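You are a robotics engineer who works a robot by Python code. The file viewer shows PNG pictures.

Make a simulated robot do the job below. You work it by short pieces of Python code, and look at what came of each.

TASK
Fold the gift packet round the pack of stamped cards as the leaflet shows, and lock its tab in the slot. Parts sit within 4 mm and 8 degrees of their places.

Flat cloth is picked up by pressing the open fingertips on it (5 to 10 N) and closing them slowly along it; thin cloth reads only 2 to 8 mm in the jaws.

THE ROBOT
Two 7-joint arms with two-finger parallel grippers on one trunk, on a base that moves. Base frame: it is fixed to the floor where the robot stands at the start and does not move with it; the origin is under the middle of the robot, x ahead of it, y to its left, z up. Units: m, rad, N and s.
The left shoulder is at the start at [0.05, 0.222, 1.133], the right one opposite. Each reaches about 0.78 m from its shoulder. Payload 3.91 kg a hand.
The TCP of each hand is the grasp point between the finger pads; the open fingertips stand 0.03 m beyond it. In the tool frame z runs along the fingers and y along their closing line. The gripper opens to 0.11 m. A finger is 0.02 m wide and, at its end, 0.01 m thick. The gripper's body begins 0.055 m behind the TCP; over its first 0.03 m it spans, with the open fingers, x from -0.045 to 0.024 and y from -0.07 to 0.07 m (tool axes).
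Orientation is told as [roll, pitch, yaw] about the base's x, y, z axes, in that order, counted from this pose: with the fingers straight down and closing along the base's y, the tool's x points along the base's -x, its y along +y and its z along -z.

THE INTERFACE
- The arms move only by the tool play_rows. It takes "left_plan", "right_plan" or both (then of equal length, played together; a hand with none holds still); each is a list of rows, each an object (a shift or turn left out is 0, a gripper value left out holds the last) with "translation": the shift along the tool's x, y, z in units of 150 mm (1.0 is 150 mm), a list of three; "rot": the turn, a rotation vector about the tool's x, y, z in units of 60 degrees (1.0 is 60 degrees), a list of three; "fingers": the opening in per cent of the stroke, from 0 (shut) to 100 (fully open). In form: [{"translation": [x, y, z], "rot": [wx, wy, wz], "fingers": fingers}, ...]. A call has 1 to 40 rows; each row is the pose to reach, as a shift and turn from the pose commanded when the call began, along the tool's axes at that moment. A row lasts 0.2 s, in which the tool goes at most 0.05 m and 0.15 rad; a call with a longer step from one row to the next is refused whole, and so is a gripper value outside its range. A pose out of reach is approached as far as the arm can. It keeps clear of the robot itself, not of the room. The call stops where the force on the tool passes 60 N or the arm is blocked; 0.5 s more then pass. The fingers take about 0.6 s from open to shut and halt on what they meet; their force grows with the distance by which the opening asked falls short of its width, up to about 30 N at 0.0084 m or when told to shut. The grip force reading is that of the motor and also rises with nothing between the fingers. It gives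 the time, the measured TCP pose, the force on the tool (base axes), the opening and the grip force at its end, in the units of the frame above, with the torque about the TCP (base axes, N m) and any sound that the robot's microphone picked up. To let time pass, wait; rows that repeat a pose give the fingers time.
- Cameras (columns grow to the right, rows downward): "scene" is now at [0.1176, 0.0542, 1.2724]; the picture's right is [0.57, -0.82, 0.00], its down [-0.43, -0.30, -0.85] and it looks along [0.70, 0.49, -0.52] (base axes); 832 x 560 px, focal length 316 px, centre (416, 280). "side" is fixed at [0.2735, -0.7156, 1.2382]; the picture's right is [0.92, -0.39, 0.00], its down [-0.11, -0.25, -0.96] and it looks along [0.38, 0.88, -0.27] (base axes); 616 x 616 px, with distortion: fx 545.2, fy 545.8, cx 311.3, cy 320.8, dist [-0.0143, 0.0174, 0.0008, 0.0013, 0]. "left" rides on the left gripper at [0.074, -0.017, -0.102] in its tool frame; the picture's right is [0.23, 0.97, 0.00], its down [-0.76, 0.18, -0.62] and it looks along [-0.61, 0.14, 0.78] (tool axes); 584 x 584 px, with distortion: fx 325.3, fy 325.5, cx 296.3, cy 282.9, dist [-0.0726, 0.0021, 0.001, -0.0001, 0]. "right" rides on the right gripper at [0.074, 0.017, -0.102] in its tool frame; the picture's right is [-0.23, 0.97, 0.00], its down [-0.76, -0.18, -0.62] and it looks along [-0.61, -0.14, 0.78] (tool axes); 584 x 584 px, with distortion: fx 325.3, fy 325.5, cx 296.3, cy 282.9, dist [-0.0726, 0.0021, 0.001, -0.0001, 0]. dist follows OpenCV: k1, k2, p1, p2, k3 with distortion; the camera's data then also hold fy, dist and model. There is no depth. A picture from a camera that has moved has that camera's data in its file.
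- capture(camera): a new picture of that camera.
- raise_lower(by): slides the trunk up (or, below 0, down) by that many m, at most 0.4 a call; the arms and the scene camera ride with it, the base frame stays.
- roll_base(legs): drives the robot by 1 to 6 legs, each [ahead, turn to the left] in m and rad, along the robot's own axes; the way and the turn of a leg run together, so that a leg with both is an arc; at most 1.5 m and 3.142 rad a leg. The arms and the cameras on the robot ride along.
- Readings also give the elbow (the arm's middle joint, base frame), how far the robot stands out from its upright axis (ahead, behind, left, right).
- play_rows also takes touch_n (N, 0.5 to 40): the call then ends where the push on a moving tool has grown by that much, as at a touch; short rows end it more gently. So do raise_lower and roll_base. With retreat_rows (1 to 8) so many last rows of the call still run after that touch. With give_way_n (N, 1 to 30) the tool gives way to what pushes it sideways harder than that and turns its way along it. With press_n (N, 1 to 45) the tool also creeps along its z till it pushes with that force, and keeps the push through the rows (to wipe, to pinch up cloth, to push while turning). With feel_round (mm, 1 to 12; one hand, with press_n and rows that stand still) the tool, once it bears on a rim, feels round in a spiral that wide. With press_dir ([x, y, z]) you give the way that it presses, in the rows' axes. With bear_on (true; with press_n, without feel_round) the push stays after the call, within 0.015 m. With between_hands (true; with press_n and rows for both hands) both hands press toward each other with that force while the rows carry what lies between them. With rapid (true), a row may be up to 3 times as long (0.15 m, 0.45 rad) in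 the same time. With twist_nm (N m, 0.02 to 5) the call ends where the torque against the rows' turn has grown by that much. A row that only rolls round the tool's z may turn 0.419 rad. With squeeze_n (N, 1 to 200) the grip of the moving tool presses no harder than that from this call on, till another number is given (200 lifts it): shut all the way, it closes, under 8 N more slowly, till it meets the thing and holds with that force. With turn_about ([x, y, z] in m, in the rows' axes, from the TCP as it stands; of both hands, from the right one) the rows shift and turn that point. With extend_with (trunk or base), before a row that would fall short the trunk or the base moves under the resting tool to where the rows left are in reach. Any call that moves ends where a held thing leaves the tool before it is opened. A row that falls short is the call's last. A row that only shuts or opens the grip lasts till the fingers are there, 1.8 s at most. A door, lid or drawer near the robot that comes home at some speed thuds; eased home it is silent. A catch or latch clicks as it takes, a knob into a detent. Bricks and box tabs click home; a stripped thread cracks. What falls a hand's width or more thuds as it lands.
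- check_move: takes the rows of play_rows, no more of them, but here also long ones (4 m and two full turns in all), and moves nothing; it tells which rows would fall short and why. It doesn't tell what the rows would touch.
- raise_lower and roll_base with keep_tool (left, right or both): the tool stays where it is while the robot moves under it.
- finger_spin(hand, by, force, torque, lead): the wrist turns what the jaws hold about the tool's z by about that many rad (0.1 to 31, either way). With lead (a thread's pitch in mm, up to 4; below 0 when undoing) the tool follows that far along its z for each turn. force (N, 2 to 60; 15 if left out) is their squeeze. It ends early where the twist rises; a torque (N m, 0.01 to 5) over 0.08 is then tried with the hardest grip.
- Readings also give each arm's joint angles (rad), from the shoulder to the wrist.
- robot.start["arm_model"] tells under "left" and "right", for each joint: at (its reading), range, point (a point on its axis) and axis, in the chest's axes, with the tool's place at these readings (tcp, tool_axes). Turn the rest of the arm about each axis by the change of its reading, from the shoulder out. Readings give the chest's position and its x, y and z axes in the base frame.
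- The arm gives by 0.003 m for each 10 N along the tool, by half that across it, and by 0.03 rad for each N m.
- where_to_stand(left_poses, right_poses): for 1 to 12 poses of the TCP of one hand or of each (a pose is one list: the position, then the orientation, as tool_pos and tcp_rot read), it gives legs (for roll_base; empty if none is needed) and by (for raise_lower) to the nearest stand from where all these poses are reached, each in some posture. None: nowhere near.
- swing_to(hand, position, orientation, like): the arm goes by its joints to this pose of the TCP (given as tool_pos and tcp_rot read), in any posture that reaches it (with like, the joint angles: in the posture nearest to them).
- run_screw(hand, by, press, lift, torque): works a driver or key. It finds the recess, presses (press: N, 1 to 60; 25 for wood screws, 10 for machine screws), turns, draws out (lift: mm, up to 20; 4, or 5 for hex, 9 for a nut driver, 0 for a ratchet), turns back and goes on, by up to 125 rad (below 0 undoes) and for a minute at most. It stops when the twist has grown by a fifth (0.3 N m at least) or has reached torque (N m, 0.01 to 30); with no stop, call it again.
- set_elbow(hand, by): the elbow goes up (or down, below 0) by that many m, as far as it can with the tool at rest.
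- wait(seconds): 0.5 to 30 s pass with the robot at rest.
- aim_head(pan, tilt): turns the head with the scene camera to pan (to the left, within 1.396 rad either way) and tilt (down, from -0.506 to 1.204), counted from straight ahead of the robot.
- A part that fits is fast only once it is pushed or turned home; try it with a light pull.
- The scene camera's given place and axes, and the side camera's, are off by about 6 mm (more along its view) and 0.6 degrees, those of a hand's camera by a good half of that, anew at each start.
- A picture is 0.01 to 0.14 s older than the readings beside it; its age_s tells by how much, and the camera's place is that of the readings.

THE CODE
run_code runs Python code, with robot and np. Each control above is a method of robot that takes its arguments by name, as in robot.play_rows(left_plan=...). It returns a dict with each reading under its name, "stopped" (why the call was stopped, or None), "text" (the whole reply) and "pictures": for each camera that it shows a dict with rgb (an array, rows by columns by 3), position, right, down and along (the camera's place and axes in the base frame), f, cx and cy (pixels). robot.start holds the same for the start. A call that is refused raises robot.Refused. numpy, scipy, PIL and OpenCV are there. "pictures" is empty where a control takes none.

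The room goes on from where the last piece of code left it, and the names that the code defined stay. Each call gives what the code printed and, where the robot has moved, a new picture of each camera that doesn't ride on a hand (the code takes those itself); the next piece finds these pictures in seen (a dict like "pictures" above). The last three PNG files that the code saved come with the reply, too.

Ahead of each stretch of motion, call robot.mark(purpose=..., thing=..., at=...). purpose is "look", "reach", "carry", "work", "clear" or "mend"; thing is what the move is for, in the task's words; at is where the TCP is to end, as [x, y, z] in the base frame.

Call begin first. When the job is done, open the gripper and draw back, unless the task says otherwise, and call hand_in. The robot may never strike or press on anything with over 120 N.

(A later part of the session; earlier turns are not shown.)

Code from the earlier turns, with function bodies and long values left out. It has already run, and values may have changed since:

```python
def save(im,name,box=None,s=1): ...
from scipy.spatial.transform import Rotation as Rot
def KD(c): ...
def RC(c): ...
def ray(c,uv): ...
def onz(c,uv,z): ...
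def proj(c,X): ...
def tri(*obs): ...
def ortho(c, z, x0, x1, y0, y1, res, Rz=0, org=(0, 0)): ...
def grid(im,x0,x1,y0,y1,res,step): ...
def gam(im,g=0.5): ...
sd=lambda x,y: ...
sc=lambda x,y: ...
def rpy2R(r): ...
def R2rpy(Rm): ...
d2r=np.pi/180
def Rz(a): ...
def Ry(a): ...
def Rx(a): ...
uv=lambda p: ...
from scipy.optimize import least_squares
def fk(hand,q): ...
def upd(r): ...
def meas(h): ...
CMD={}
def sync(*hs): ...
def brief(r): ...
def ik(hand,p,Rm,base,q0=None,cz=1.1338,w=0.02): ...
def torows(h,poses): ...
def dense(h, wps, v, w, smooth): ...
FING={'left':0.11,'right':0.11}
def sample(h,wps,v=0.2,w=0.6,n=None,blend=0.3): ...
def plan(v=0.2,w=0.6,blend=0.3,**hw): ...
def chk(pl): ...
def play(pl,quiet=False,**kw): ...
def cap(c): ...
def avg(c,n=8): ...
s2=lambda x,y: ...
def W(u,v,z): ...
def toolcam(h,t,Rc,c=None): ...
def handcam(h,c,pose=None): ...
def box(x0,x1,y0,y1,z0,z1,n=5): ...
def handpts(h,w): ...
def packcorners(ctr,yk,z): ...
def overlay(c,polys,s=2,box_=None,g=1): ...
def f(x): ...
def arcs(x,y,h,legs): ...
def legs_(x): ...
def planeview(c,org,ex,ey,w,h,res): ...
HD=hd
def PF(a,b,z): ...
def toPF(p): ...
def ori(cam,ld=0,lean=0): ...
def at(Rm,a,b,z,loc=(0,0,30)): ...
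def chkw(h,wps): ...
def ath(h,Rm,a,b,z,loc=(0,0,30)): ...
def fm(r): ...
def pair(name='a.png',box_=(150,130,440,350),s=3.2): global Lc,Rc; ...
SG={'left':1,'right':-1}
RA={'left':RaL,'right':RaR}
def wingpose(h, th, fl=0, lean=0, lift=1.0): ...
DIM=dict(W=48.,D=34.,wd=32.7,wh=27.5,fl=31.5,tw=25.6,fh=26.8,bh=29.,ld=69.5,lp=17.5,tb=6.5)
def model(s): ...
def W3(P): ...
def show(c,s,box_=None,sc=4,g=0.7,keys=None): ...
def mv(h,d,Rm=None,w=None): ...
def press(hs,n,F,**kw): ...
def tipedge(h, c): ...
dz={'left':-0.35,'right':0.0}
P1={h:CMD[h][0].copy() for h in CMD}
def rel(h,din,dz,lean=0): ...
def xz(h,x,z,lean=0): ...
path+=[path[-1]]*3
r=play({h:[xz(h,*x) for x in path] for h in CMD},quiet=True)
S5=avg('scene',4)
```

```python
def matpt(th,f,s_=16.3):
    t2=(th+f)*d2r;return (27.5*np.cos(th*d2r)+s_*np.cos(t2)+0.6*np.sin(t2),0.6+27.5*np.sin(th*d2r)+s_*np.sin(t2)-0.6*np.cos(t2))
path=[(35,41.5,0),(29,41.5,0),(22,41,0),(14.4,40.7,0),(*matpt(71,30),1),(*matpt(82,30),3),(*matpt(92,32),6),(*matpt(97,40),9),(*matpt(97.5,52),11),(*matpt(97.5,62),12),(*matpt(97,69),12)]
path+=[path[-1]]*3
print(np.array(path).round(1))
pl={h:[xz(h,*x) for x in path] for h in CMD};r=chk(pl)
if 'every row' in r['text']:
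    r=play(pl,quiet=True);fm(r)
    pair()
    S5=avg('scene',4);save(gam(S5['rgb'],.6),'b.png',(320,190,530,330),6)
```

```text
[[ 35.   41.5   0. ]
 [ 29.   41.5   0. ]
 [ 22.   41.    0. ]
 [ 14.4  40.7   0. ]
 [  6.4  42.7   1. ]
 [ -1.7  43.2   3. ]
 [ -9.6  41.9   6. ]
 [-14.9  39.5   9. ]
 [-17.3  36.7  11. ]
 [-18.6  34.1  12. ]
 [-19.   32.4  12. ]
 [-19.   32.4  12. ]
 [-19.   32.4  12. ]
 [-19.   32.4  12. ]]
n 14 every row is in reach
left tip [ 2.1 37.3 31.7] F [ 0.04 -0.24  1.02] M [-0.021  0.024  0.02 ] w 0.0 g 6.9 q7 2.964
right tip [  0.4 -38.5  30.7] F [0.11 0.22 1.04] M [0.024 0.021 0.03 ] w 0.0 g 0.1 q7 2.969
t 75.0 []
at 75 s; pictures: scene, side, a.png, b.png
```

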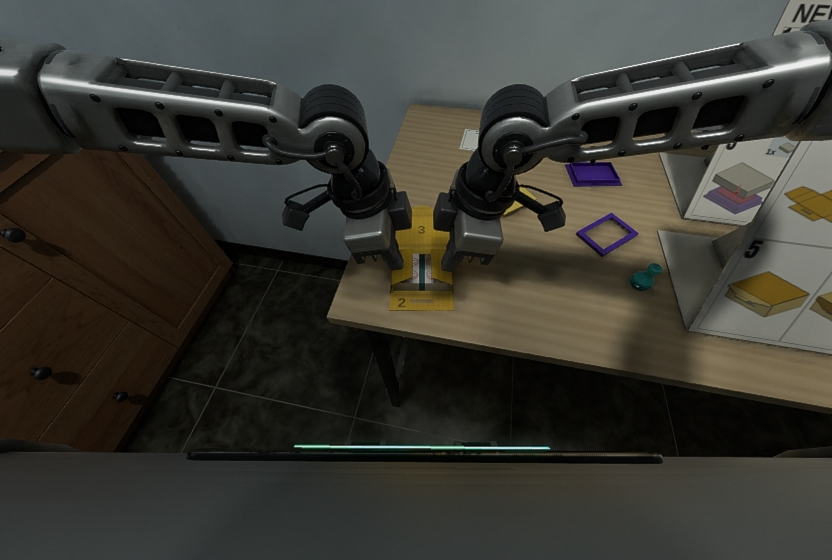

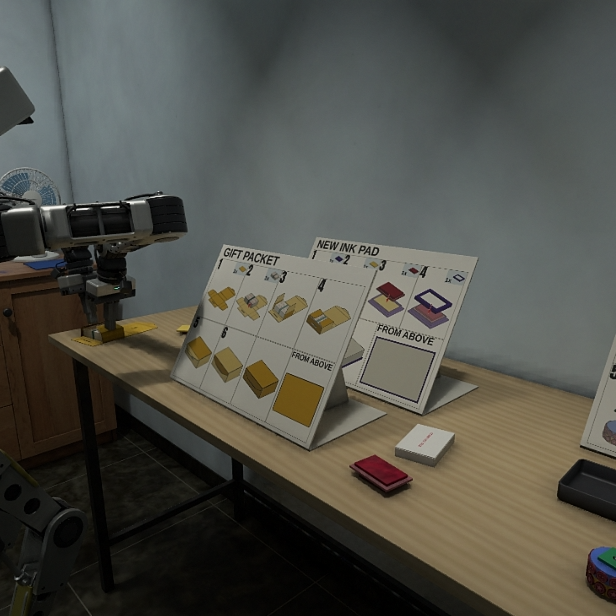

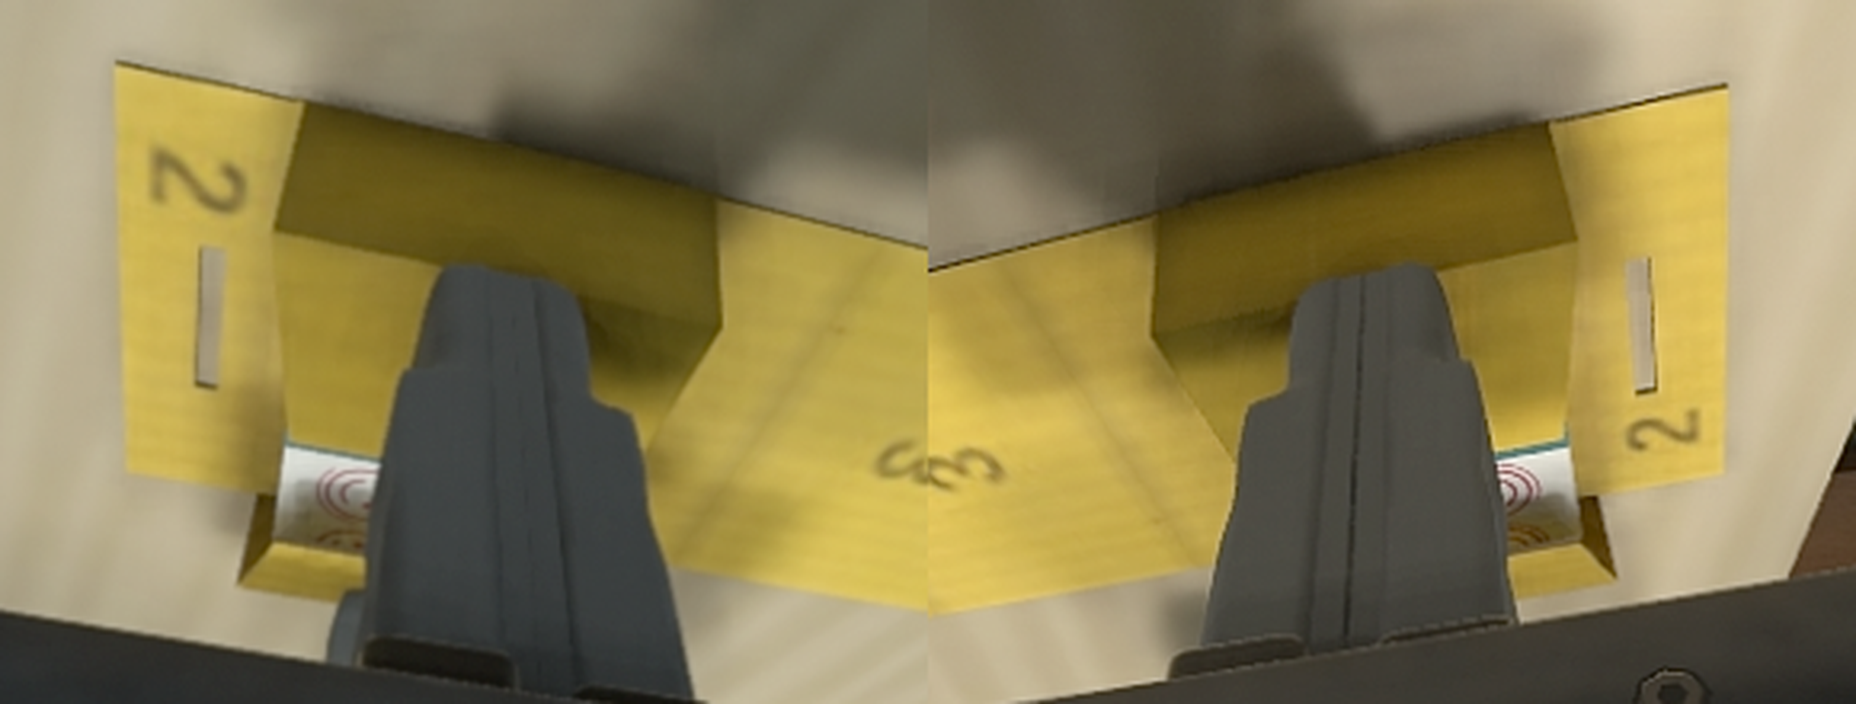

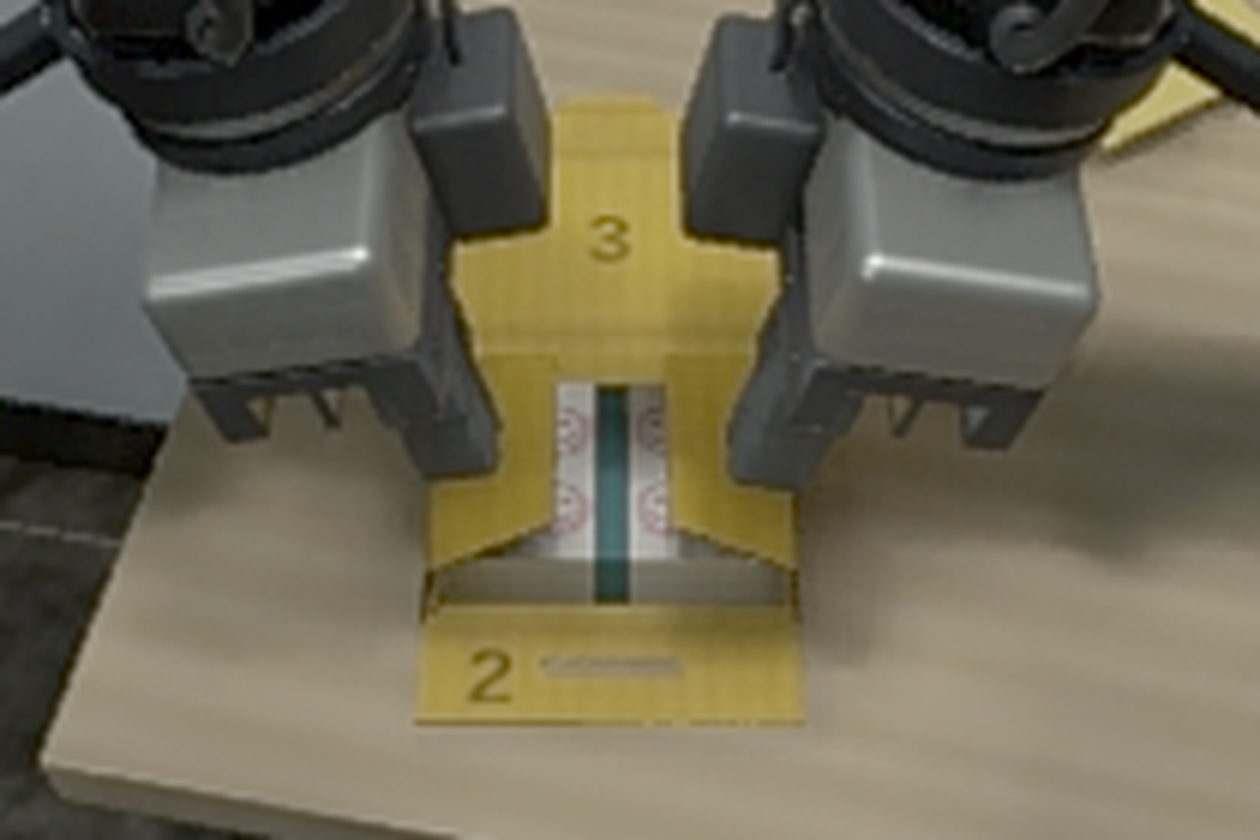

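```python
def xzo(h,x,z,lean):
    # place the outer bottom edge of the shut fingers at x,z (from the wall's hinge)
    return xz(h,x-19.6*np.cos(lean*d2r),z+19.6*np.sin(lean*d2r),lean)
path=[(-2.5,31.0,15),(-8,32.5,18),(-13.5,31.5,20.5),(-16,29,21),(-15.5,27.2,21),(-14.3,26.0,21),(-13,25.7,21)]
path+=[path[-1]]*3
pl={h:[xzo(h,*x) for x in path] for h in CMD};r=chk(pl)
if 'every row' in r['text']:
    r=play(pl,quiet=True);fm(r)
    pair()
    S5=avg('scene',4);save(gam(S5['rgb'],.6),'b.png',(320,190,530,330),6)
```

```text
n 10 every row is in reach
left tip [ 0.5 24.5 29.3] F [ 0.08 -0.67  2.98] M [-0.019 -0.012 -0.03 ] w 0.0 g 6.8 q7 2.906
right tip [  1.6 -24.1  31.2] F [-0.08  0.    2.77] M [ 0.075 -0.01  -0.01 ] w 0.0 g 0.0 q7 2.911
t 77.1 []
at 77 s; pictures: scene, side, a.png, b.png
```

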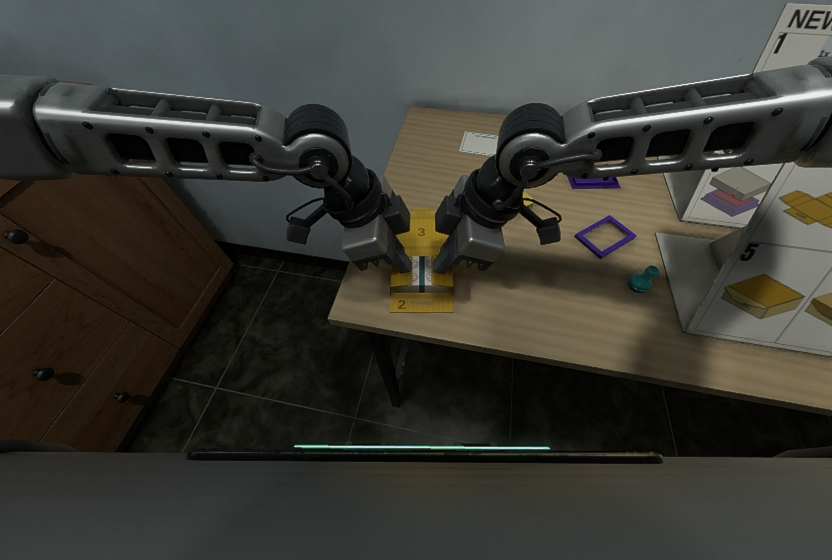

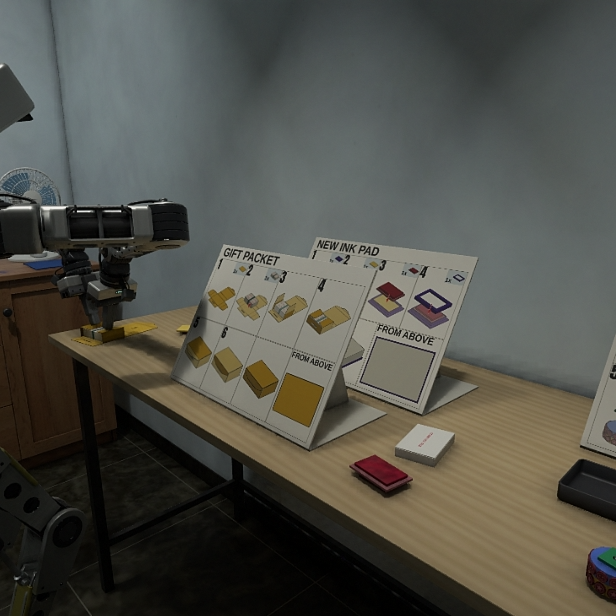

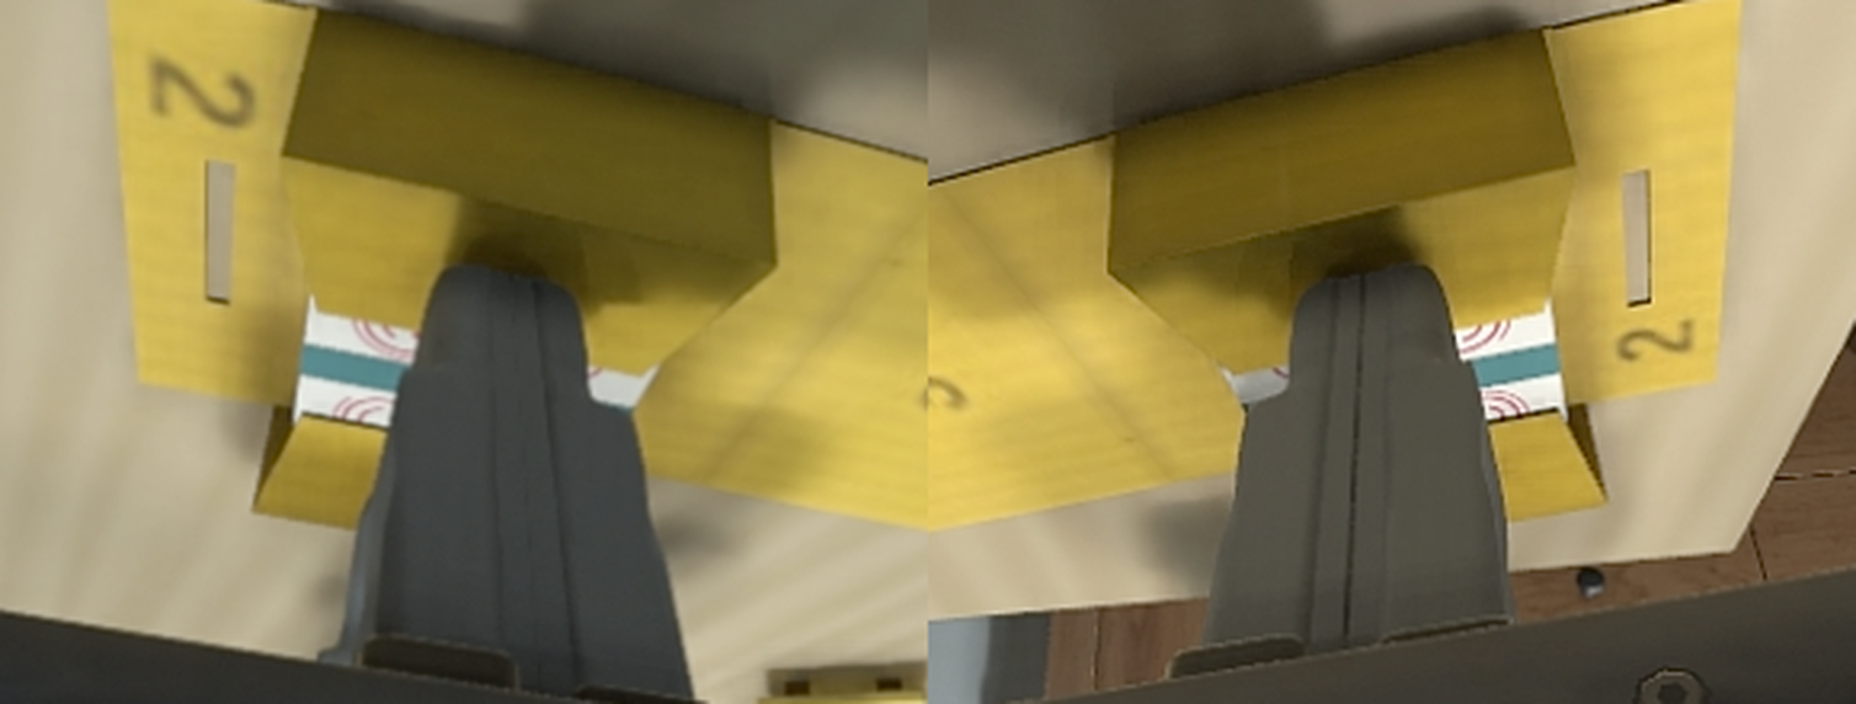

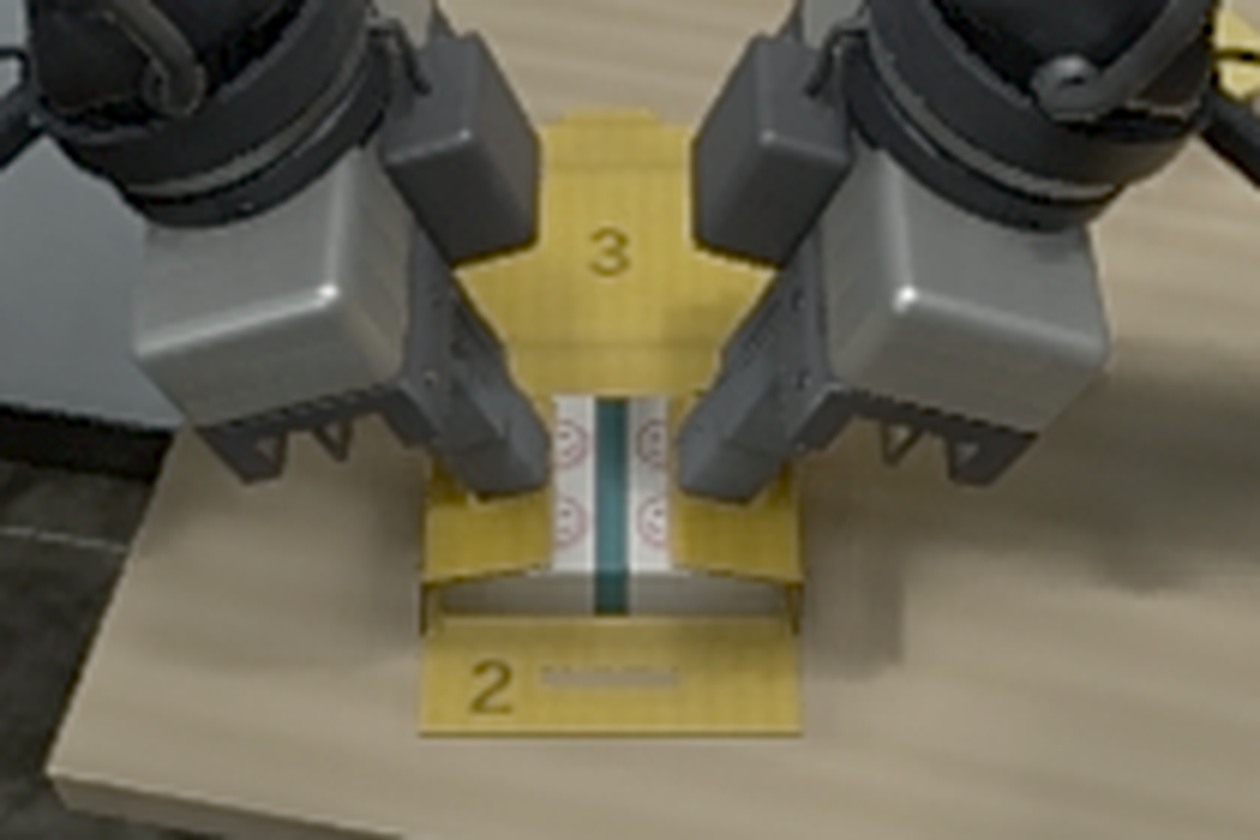

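```python
robot.mark(purpose='clear',thing='side flaps of the gift packet',at=[float(x) for x in xz('right',25,65,15)[0]])
pl=plan(**{h:[xzo(h,-12,36,21),xzo(h,0,52,19),xz(h,25,66,15)] for h in CMD},v=0.08,blend=0.3)
r=play(pl,quiet=True);fm(r)
pair(box_=(130,60,460,350),s=2.8)
S5=avg('scene',4);save(gam(S5['rgb'],.6),'b.png',(320,190,530,330),6)
```

```text
left tip [ 2.5 81.3 62.7] F [ 0.4   0.46 -0.2 ] M [ 0.002  0.022 -0.01 ] w 0.0 g 6.5 q7 2.84
right tip [ -0.2 -83.3  62.2] F [ 0.39 -0.12  0.2 ] M [-0.012  0.019  0.   ] w 0.0 g 0.0 q7 2.847
t 79.0 []
at 79 s; pictures: scene, side, a.png, b.png
```

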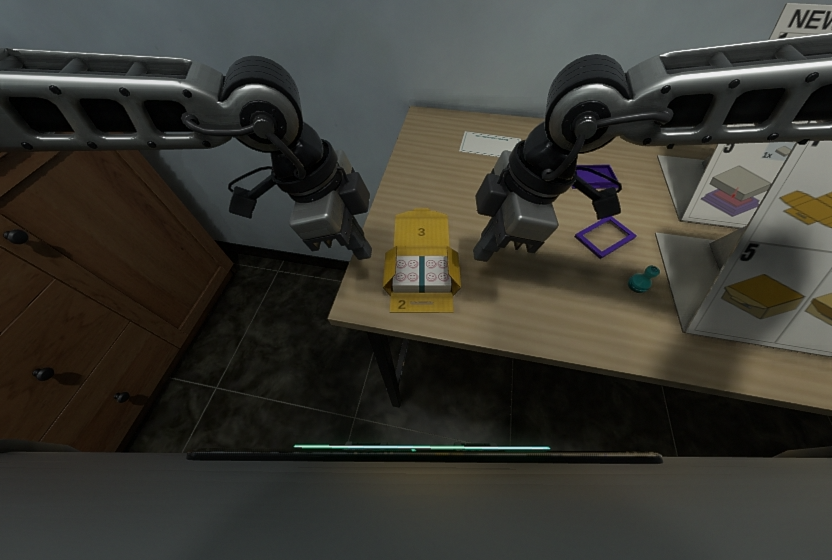

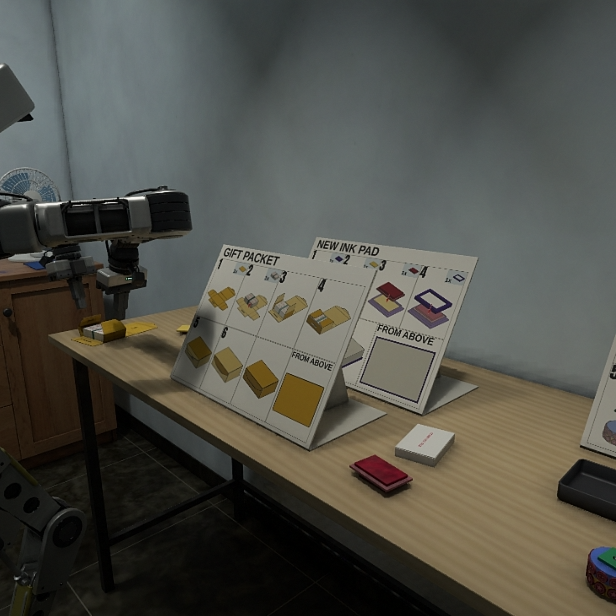

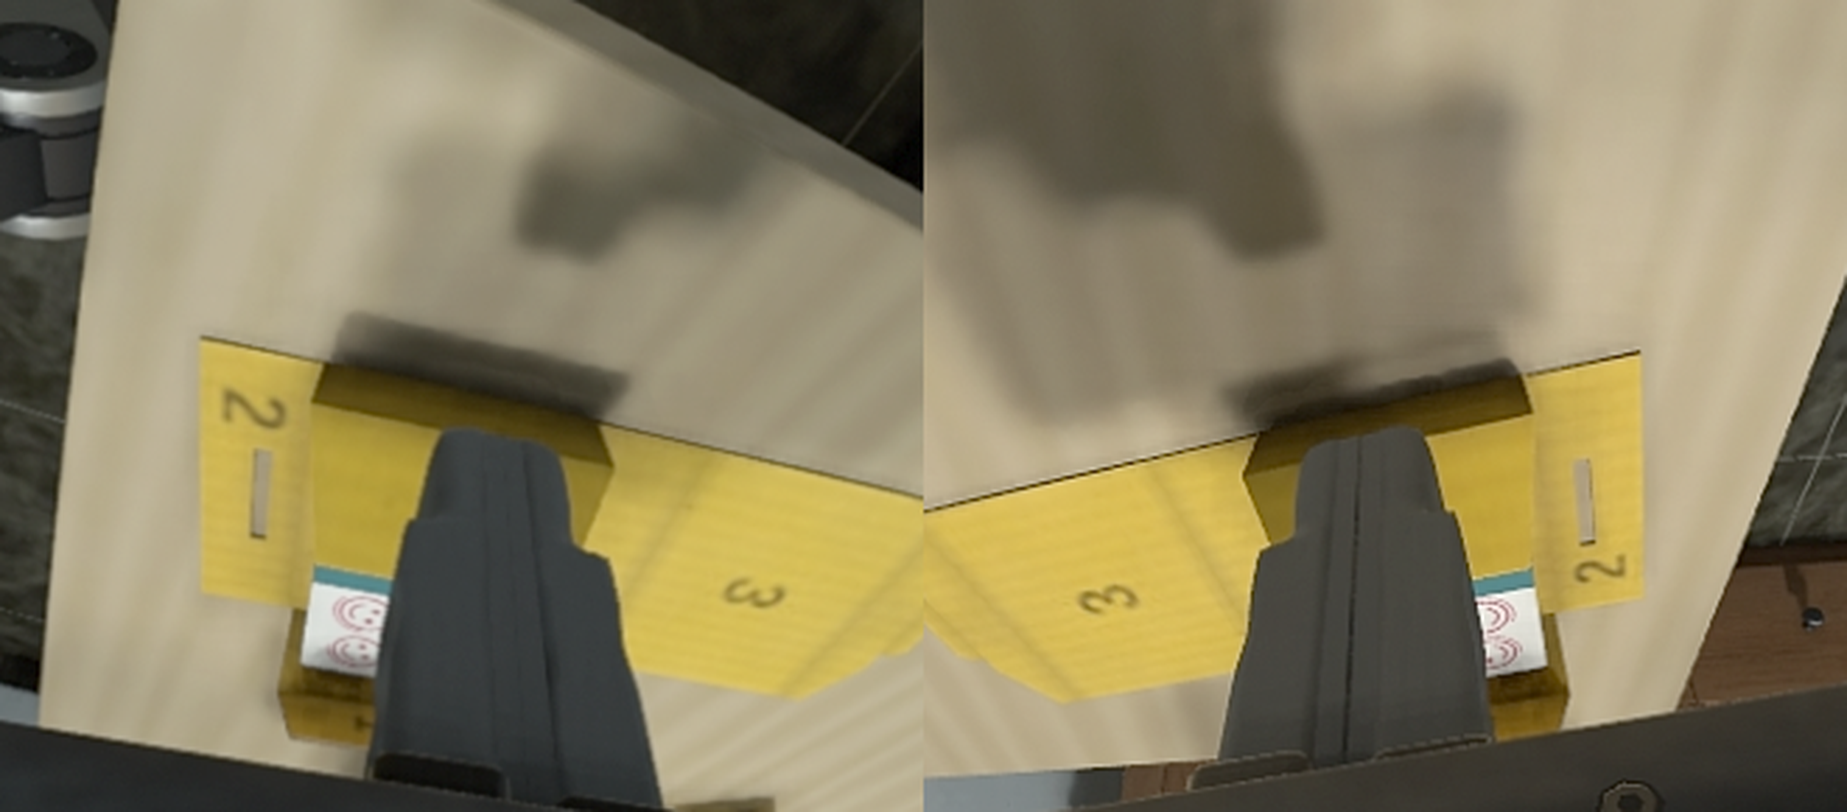

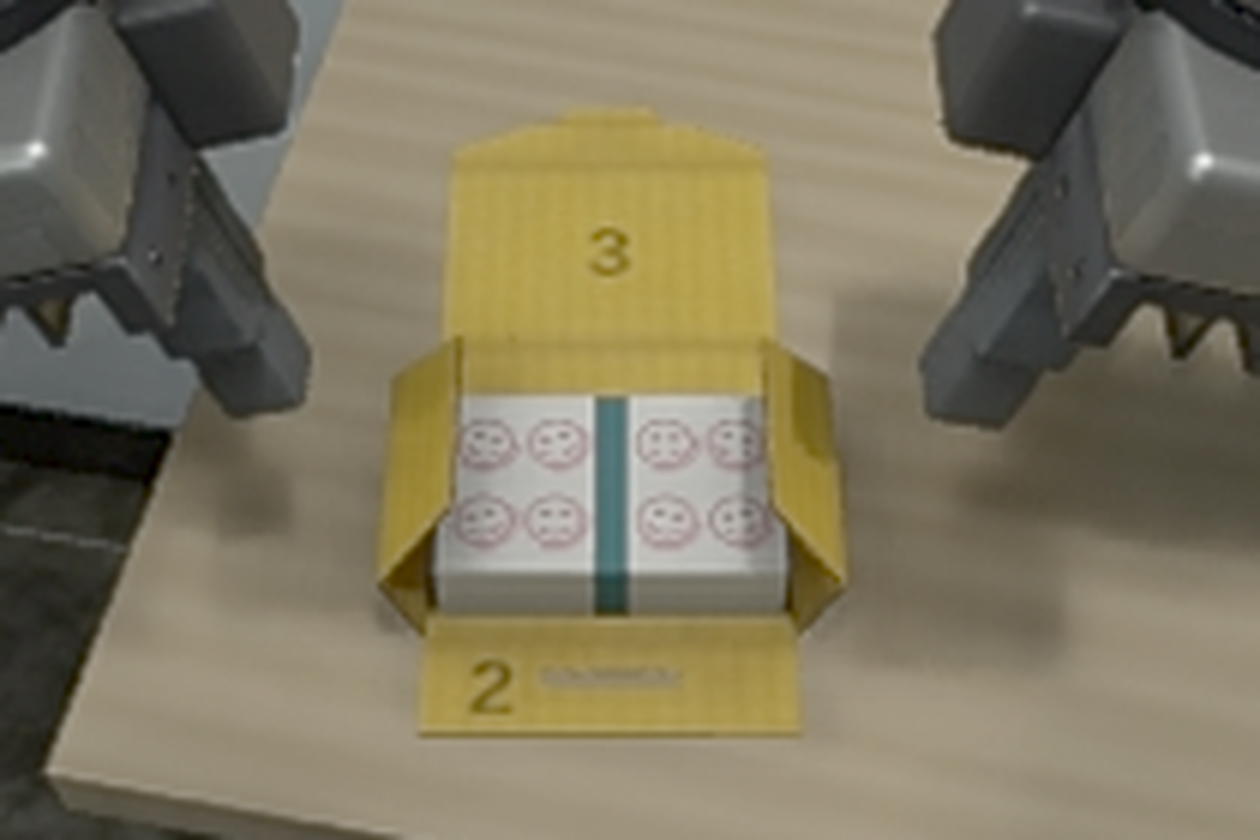

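```python
def campert(c,x):
    d=dict(c);d['position']=c['position']+x[:3];d['right'],d['down'],d['along']=RC(c)@Rot.from_rotvec(x[3:6]).as_matrix().T;return d
def fit(obs,s0,free,cams,sig,dims=()):
    # obs: list of (camname,panel,vertex,(u,v)); cams: dict; sig: name->(pos sigma, rot sigma)
    names=list(cams);d0={k:DIM[k] for k in dims}
    def unpack(x):
        s=dict(s0);s.update({k:s0.get(k,0)+x[i] for i,k in enumerate(free)});n=len(free)
        for i,k in enumerate(dims): DIM[k]=d0[k]+x[n+i]
        n+=len(dims)
        return s,{c:campert(cams[c],x[n+6*j:n+6*j+6]/1000) for j,c in enumerate(names)},n
    def f(x):
        s,cs,n=unpack(x);P=model(s)
        e=[(proj(cs[c],W3(P[k][i]))[0]-uv_)/0.5 for c,k,i,uv_ in obs]
        pr=[x[n+6*j:n+6*j+6]/np.repeat(sig[c],3) for j,c in enumerate(names)]
        return np.concatenate(e+pr+[x[len(free):n]/1.0])
    so=least_squares(f,np.zeros(len(free)+len(dims)+6*len(names)));s,cs,n=unpack(so.x)
    print({k:round(v,1) for k,v in s.items()},{k:round(DIM[k],2) for k in dims},'rms px',np.sqrt(np.mean((so.fun[:2*len(obs)]*.5)**2)).round(2),{c:so.x[n+6*j:n+6*j+6].round(1) for j,c in enumerate(names)})
    return s,cs
def px(x,y,x0,y0,s): return np.array([x0+(x+.5)/s-.5,y0+(y+.5)/s-.5])
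l=lambda x,y:px(x,y,130,60,2.8);r_=lambda x,y:px(x-924,y,130,60,2.8);sp=lambda x,y:px(x,y,320,190,6)
obs=[('L','front',2,l(201,337)),('L','front',1,l(203,593)),('L','wL',1,l(312,402)),('L','wL',2,l(614,465)),('L','fL',1,l(314,565)),('L','wR',1,l(278,692)),('L','fR',1,l(288,738)),('L','lip',1,l(795,697)),
('R','front',1,r_(1640,352)),('R','front',2,r_(1643,597)),('R','wR',1,r_(1533,412)),('R','wR',2,r_(1243,477)),('R','fR',1,r_(1533,566)),('R','wL',1,r_(1569,692)),('R','lip',4,r_(1066,703)),
('S','front',2,sp(418,735)),('S','front',1,sp(803,735)),('S','wL',1,sp(378,586)),('S','wR',1,sp(848,584)),('S','fL',1,sp(455,503)),('S','fR',1,sp(772,503)),('S','fL',2,sp(461,336)),('S','fR',2,sp(764,336)),('S','lip',4,sp(453,151)),('S','lip',1,sp(765,149)),
('S','pack',0,sp(787,571)),('S','pack',3,sp(436,571)),('L','pack',0,l(300,665)),('R','pack',3,r_(1547,668))]
cams=dict(L=handcam('left',Lc),R=handcam('right',Rc),S=S5)
s1,cs=fit(obs,dict(wL=72,wR=72,fL=58,fR=58),['a','b','rot','wL','wR','fL','fR','pa','pb'],cams,dict(L=(1,4),R=(1,4),S=(6,10)))
save(np.hstack([show(cs['L'],s1,(130,60,460,350),3),show(cs['R'],s1,(130,60,460,350),3)]),'a.png')
save(show(cs['S'],s1,(350,195,500,325),8),'b.png')
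```

```text
{'wL': np.float64(69.7), 'wR': np.float64(68.0), 'fL': np.float64(59.8), 'fR': np.float64(60.5), 'a': np.float64(1.9), 'b': np.float64(1.6), 'rot': np.float64(0.0), 'pa': np.float64(0.7), 'pb': np.float64(-0.1)} {} rms px 0.49 {'L': array([-0.7,  1.4,  1.4,  3.2, -6.3,  3.1]), 'R': array([ 0.9, -1.4,  1.6, -0.5,  1.7, -2.7]), 'S': array([-7.3, -0. ,  2.4,  8.2,  4.9,  0.8])}
at 79 s; pictures: a.png, b.png
```

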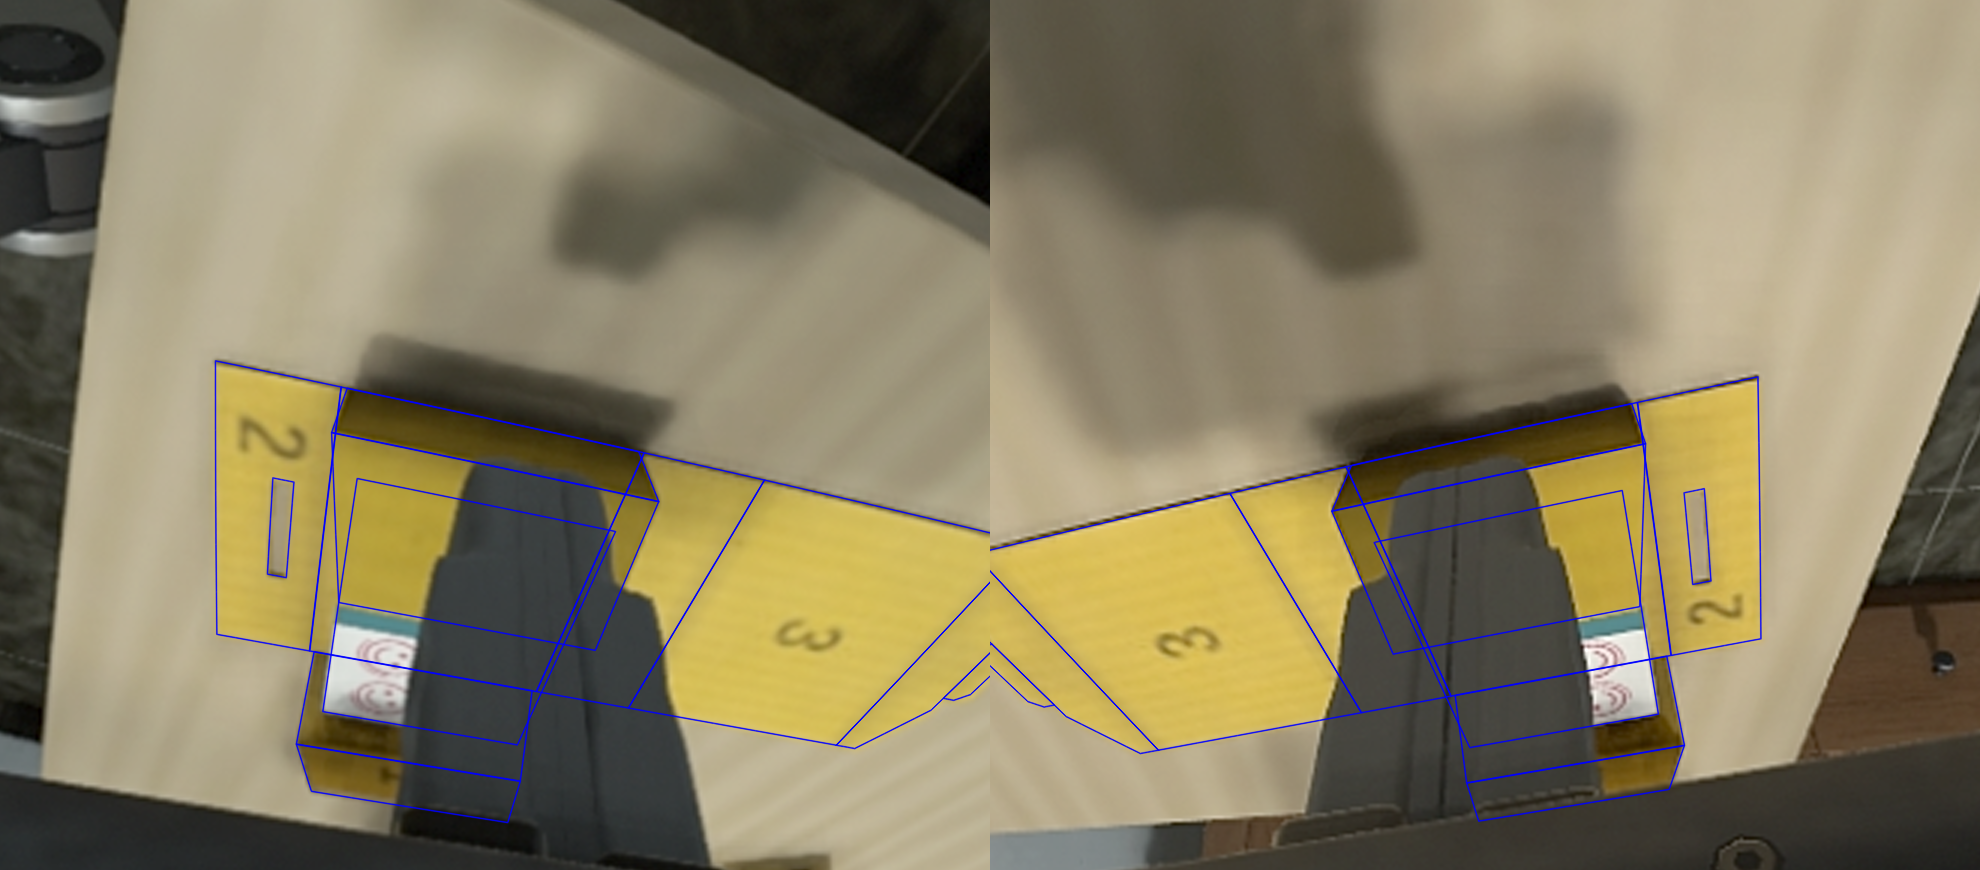

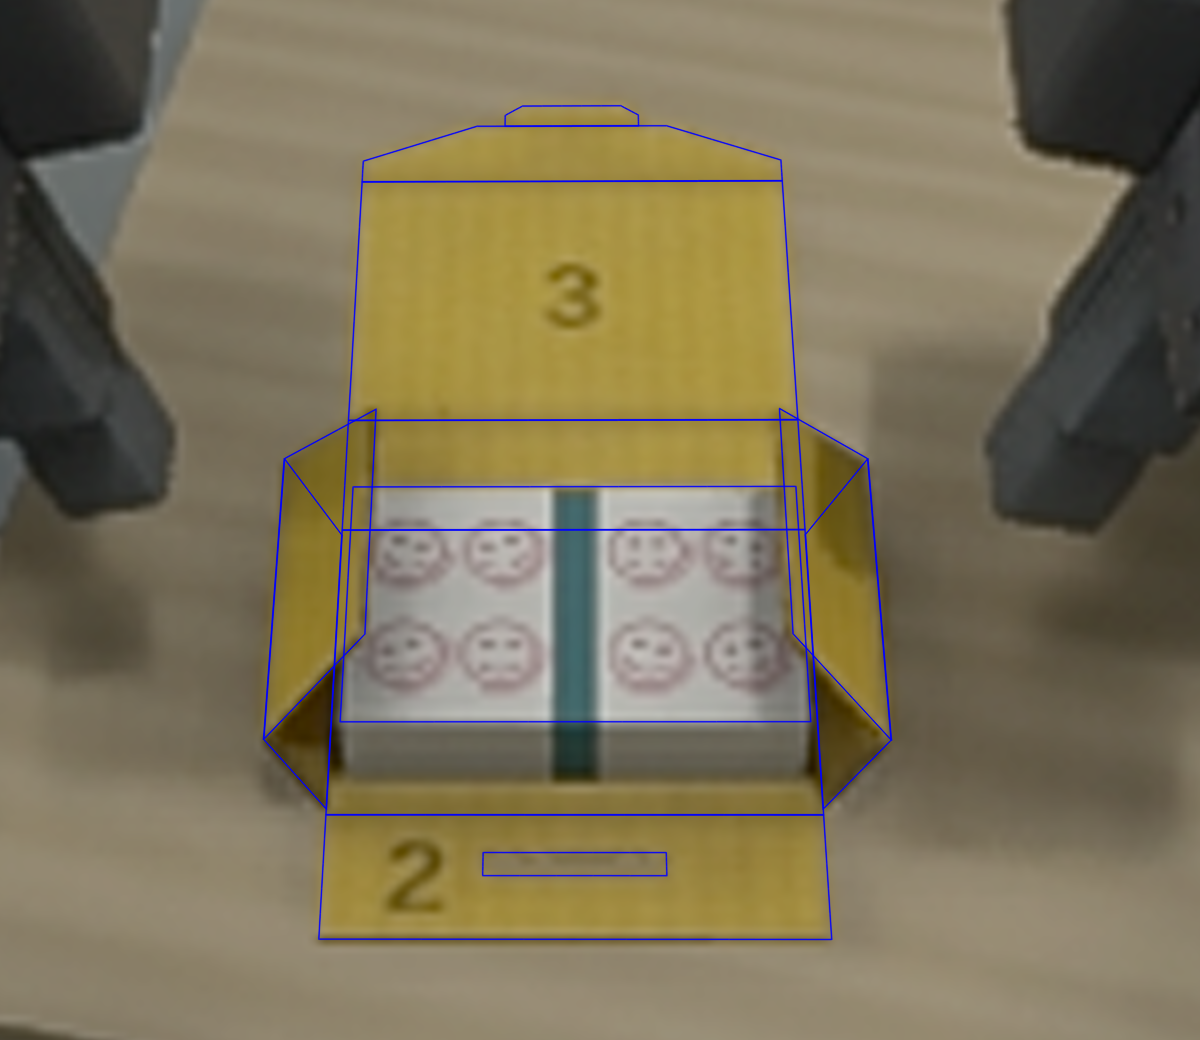

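```python
O=PF(1.5,1.2,0)
RF=ori(180);RB=ori(0)
from scipy.spatial import cKDTree
def hp(h,p,Rm,w):
    sy=1 if h=='right' else -1
    th=np.linspace(0,2*np.pi,24,endpoint=False)
    cyl=np.array([[r*np.cos(t),r*np.sin(t),z] for t in th for z,r in((-0.11,.036),(-0.13,.038),(-0.15,.038),(-0.17,.045),(-0.19,.05),(-0.21,.045),(-0.228,.03))])
    Q=np.vstack([box(-.01,.01,w/2,w/2+.01,0,.03,4),box(-.01,.01,-w/2-.01,-w/2,0,.03,4),box(-.011,.011,w/2,w/2+.017,-.075,0,6),box(-.011,.011,-w/2-.017,-w/2,-.075,0,6),
      box(-.024,.024,-.058,.058,-.11,-.055,8),box(-.045,-.02,-.02,.02,-.10,-.055,5),box(.058,.11,sy*.017-.025,sy*.017+.025,-.14,-.09,5),cyl])
    return Q@Rm.T+p
def gap(pl):
    n=len(list(pl.values())[0]);out=[]
    for i in range(n):
        x={h:(pl[h][i] if h in pl else (*CMD[h],FING[h])) for h in CMD}
        out.append(cKDTree(hp('left',*x['left'])).query(hp('right',*x['right']))[0].min())
    return (np.array(out)*1000).round()
wl=[(at(ori(20,90,5),-30,135,70),ori(20,90,5)),(at(ori(-70),-75,110,62),ori(-70)),(at(ori(-150),-80,30,35),ori(-150)),(at(RF,-74,0,10),RF)]
wr=[(at(ori(-45,-90,7),70,-70,60),ori(-45,-90,7)),(at(RB,120,0,25),RB),(at(RB,120,0,8),RB,None,0.03)]
pl=plan(left=wl,right=wr,v=0.15,w=1.3,blend=0.5)
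print(gap(pl));chk(pl)
def both(seq):
    r=robot.check_move(left_plan=torows('left',[(a[0],a[1],None) for a,b in seq]),right_plan=torows('right',[(b[0],b[1],None) for a,b in seq]));print(r['text'])
pre=[(pl['left'][i],pl['right'][i]) for i in range(2,len(pl['left']),3)]+[(pl['left'][-1],pl['right'][-1])]
print(len(pre))
for lean in(30,38,45):
    Rl=ori(180,180,lean);F_=(at(Rl,-22,0,25,(10,0,30)),Rl)
    both(pre+[((at(RF,-60,0,70),RF),pre[-1][1]),(F_,(at(RB,170,0,0),RB)),(F_,(at(RB,110,0,90),RB)),(F_,(at(RB,16,0,58),RB))])
```

```text
[120. 121. 126. 121. 125. 133. 128. 127.  96.  73.  66.  62.  83. 102. 102.  95.  98. 102.  97.  95.  94.]
n 21 left hand would fall short: row 14, 15, 16, 17, 18, 19, 20, 21 (row 14: joint 6, 7 at its end (1 is at the shoulder); short by 0.008 m and 2.845 rad; another posture of the arm reaches the last pose; with extend_with the robot looks for a place from which the rows are in reach)
8
left hand would fall short: row 5, 6, 7, 8, 9, 10, 11, 12 (row 5: joint 6, 7 at its end (1 is at the shoulder); short by 0.02 m and 2.618 rad; another posture of the arm reaches the last pose; with extend_with the robot looks for a place from which the rows are in reach)
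left hand would fall short: row 5, 6, 7, 8, 9, 10, 11, 12 (row 5: joint 6, 7 at its end (1 is at the shoulder); short by 0.02 m and 2.618 rad; another posture of the arm reaches the last pose; with extend_with the robot looks for a place from which the rows are in reach)
left hand would fall short: row 5, 6, 7, 8, 9, 10, 11, 12 (row 5: joint 6, 7 at its end (1 is at the shoulder); short by 0.02 m and 2.618 rad; another posture of the arm reaches the last pose; with extend_with the robot looks for a place from which the rows are in reach)
at 79 s; pictures: scene, side
```

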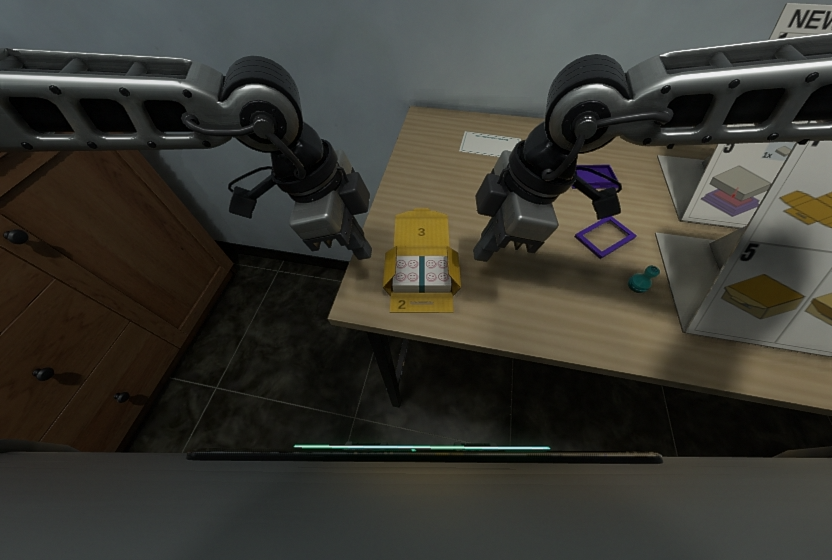

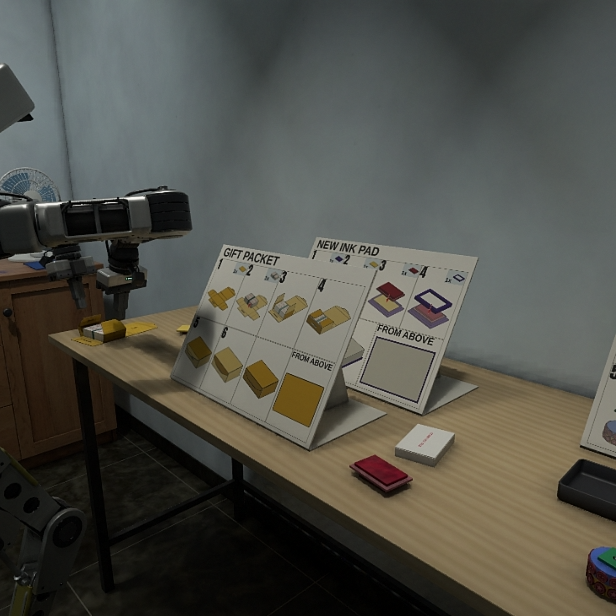

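```python
def torows(h,poses):
    p0,R0_=CMD[h];rows=[];prev=np.zeros(3)
    for p,Rm,f in poses:
        v=Rot.from_matrix(R0_.T@Rm).as_rotvec();n=np.linalg.norm(v)
        if n>1e-6:
            v2=v*(n-2*np.pi)/n
            if np.linalg.norm(v2-prev)<np.linalg.norm(v-prev): v=v2
        prev=v
        d={'translation':[float(x) for x in R0_.T@(p-p0)/0.15],'rot':[float(x) for x in v/(np.pi/3)]}
        if f is not None:d['fingers']=float(np.clip(f/0.11*100,0,100))
        rows.append(d)
    return rows
chk(pl)
for lean in(30,38,45):
    Rl=ori(180,180,lean);F_=(at(Rl,-22,0,25,(10,0,30)),Rl)
    both(pre+[((at(RF,-60,0,70),RF),pre[-1][1]),(F_,(at(RB,170,0,0),RB)),(F_,(at(RB,110,0,90),RB)),(F_,(at(RB,16,0,58),RB))])
```

```text
n 21 every row is in reach
every row is in reach
every row is in reach
every row is in reach
at 79 s; pictures: scene, side
```

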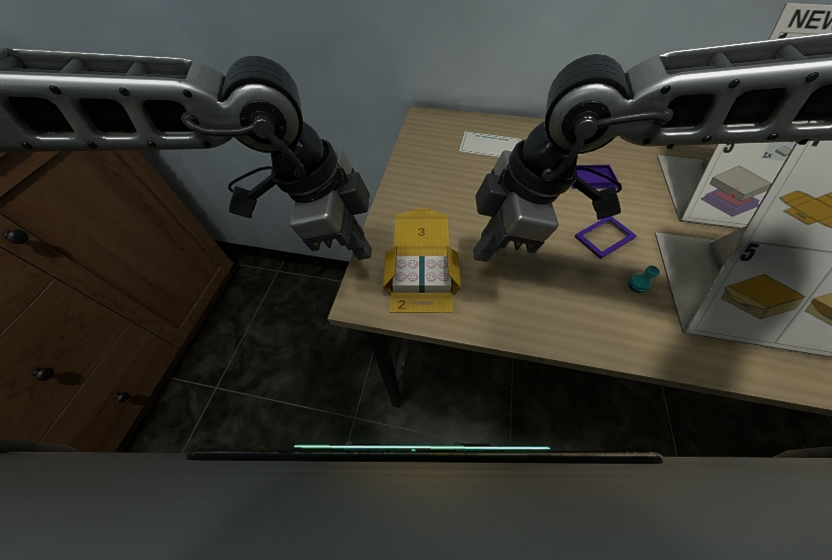

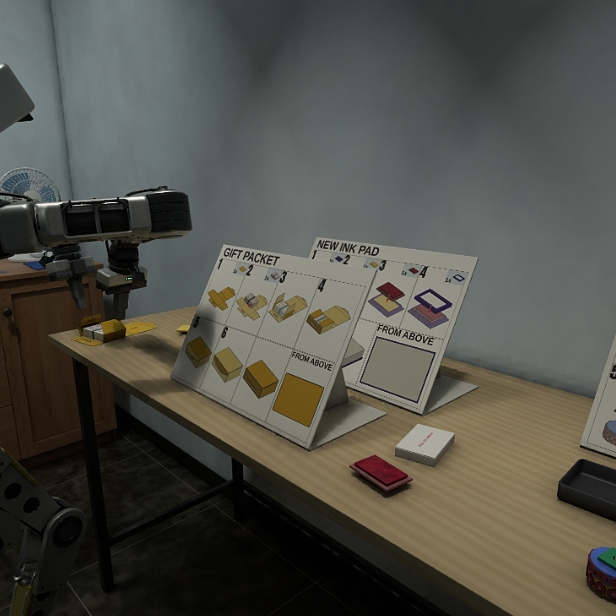

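```python
robot.mark(purpose='reach',thing='front wall of the gift packet',at=[float(x) for x in at(RF,-74,0,0)])
r=play(pl,quiet=True,rapid=True);fm(r)
pair(box_=(100,100,490,350),s=2.4)
a=(-0.1,0.18,-0.07,0.07,0.00025)
save(np.hstack([grid(gam(ortho(handcam(h,c),0.8211,*a,HD*d2r,O[:2]),.7),*a,0.02) for h,c in(('left',Lc),('right',Rc))]),'b.png')
```

```text
left tip [-72.8  -0.6  10.7] F [-0.86 -0.65 -0.1 ] M [-0.015 -0.026 -0.01 ] w 0.0 g 6.5 q7 -1.374
right tip [121.5  -0.9   7.7] F [-0.14 -0.03 -0.8 ] M [ 0.026 -0.015 -0.02 ] w 0.0 g 0.1 q7 1.052
t 83.7 []
at 84 s; pictures: scene, side, a.png, b.png
```

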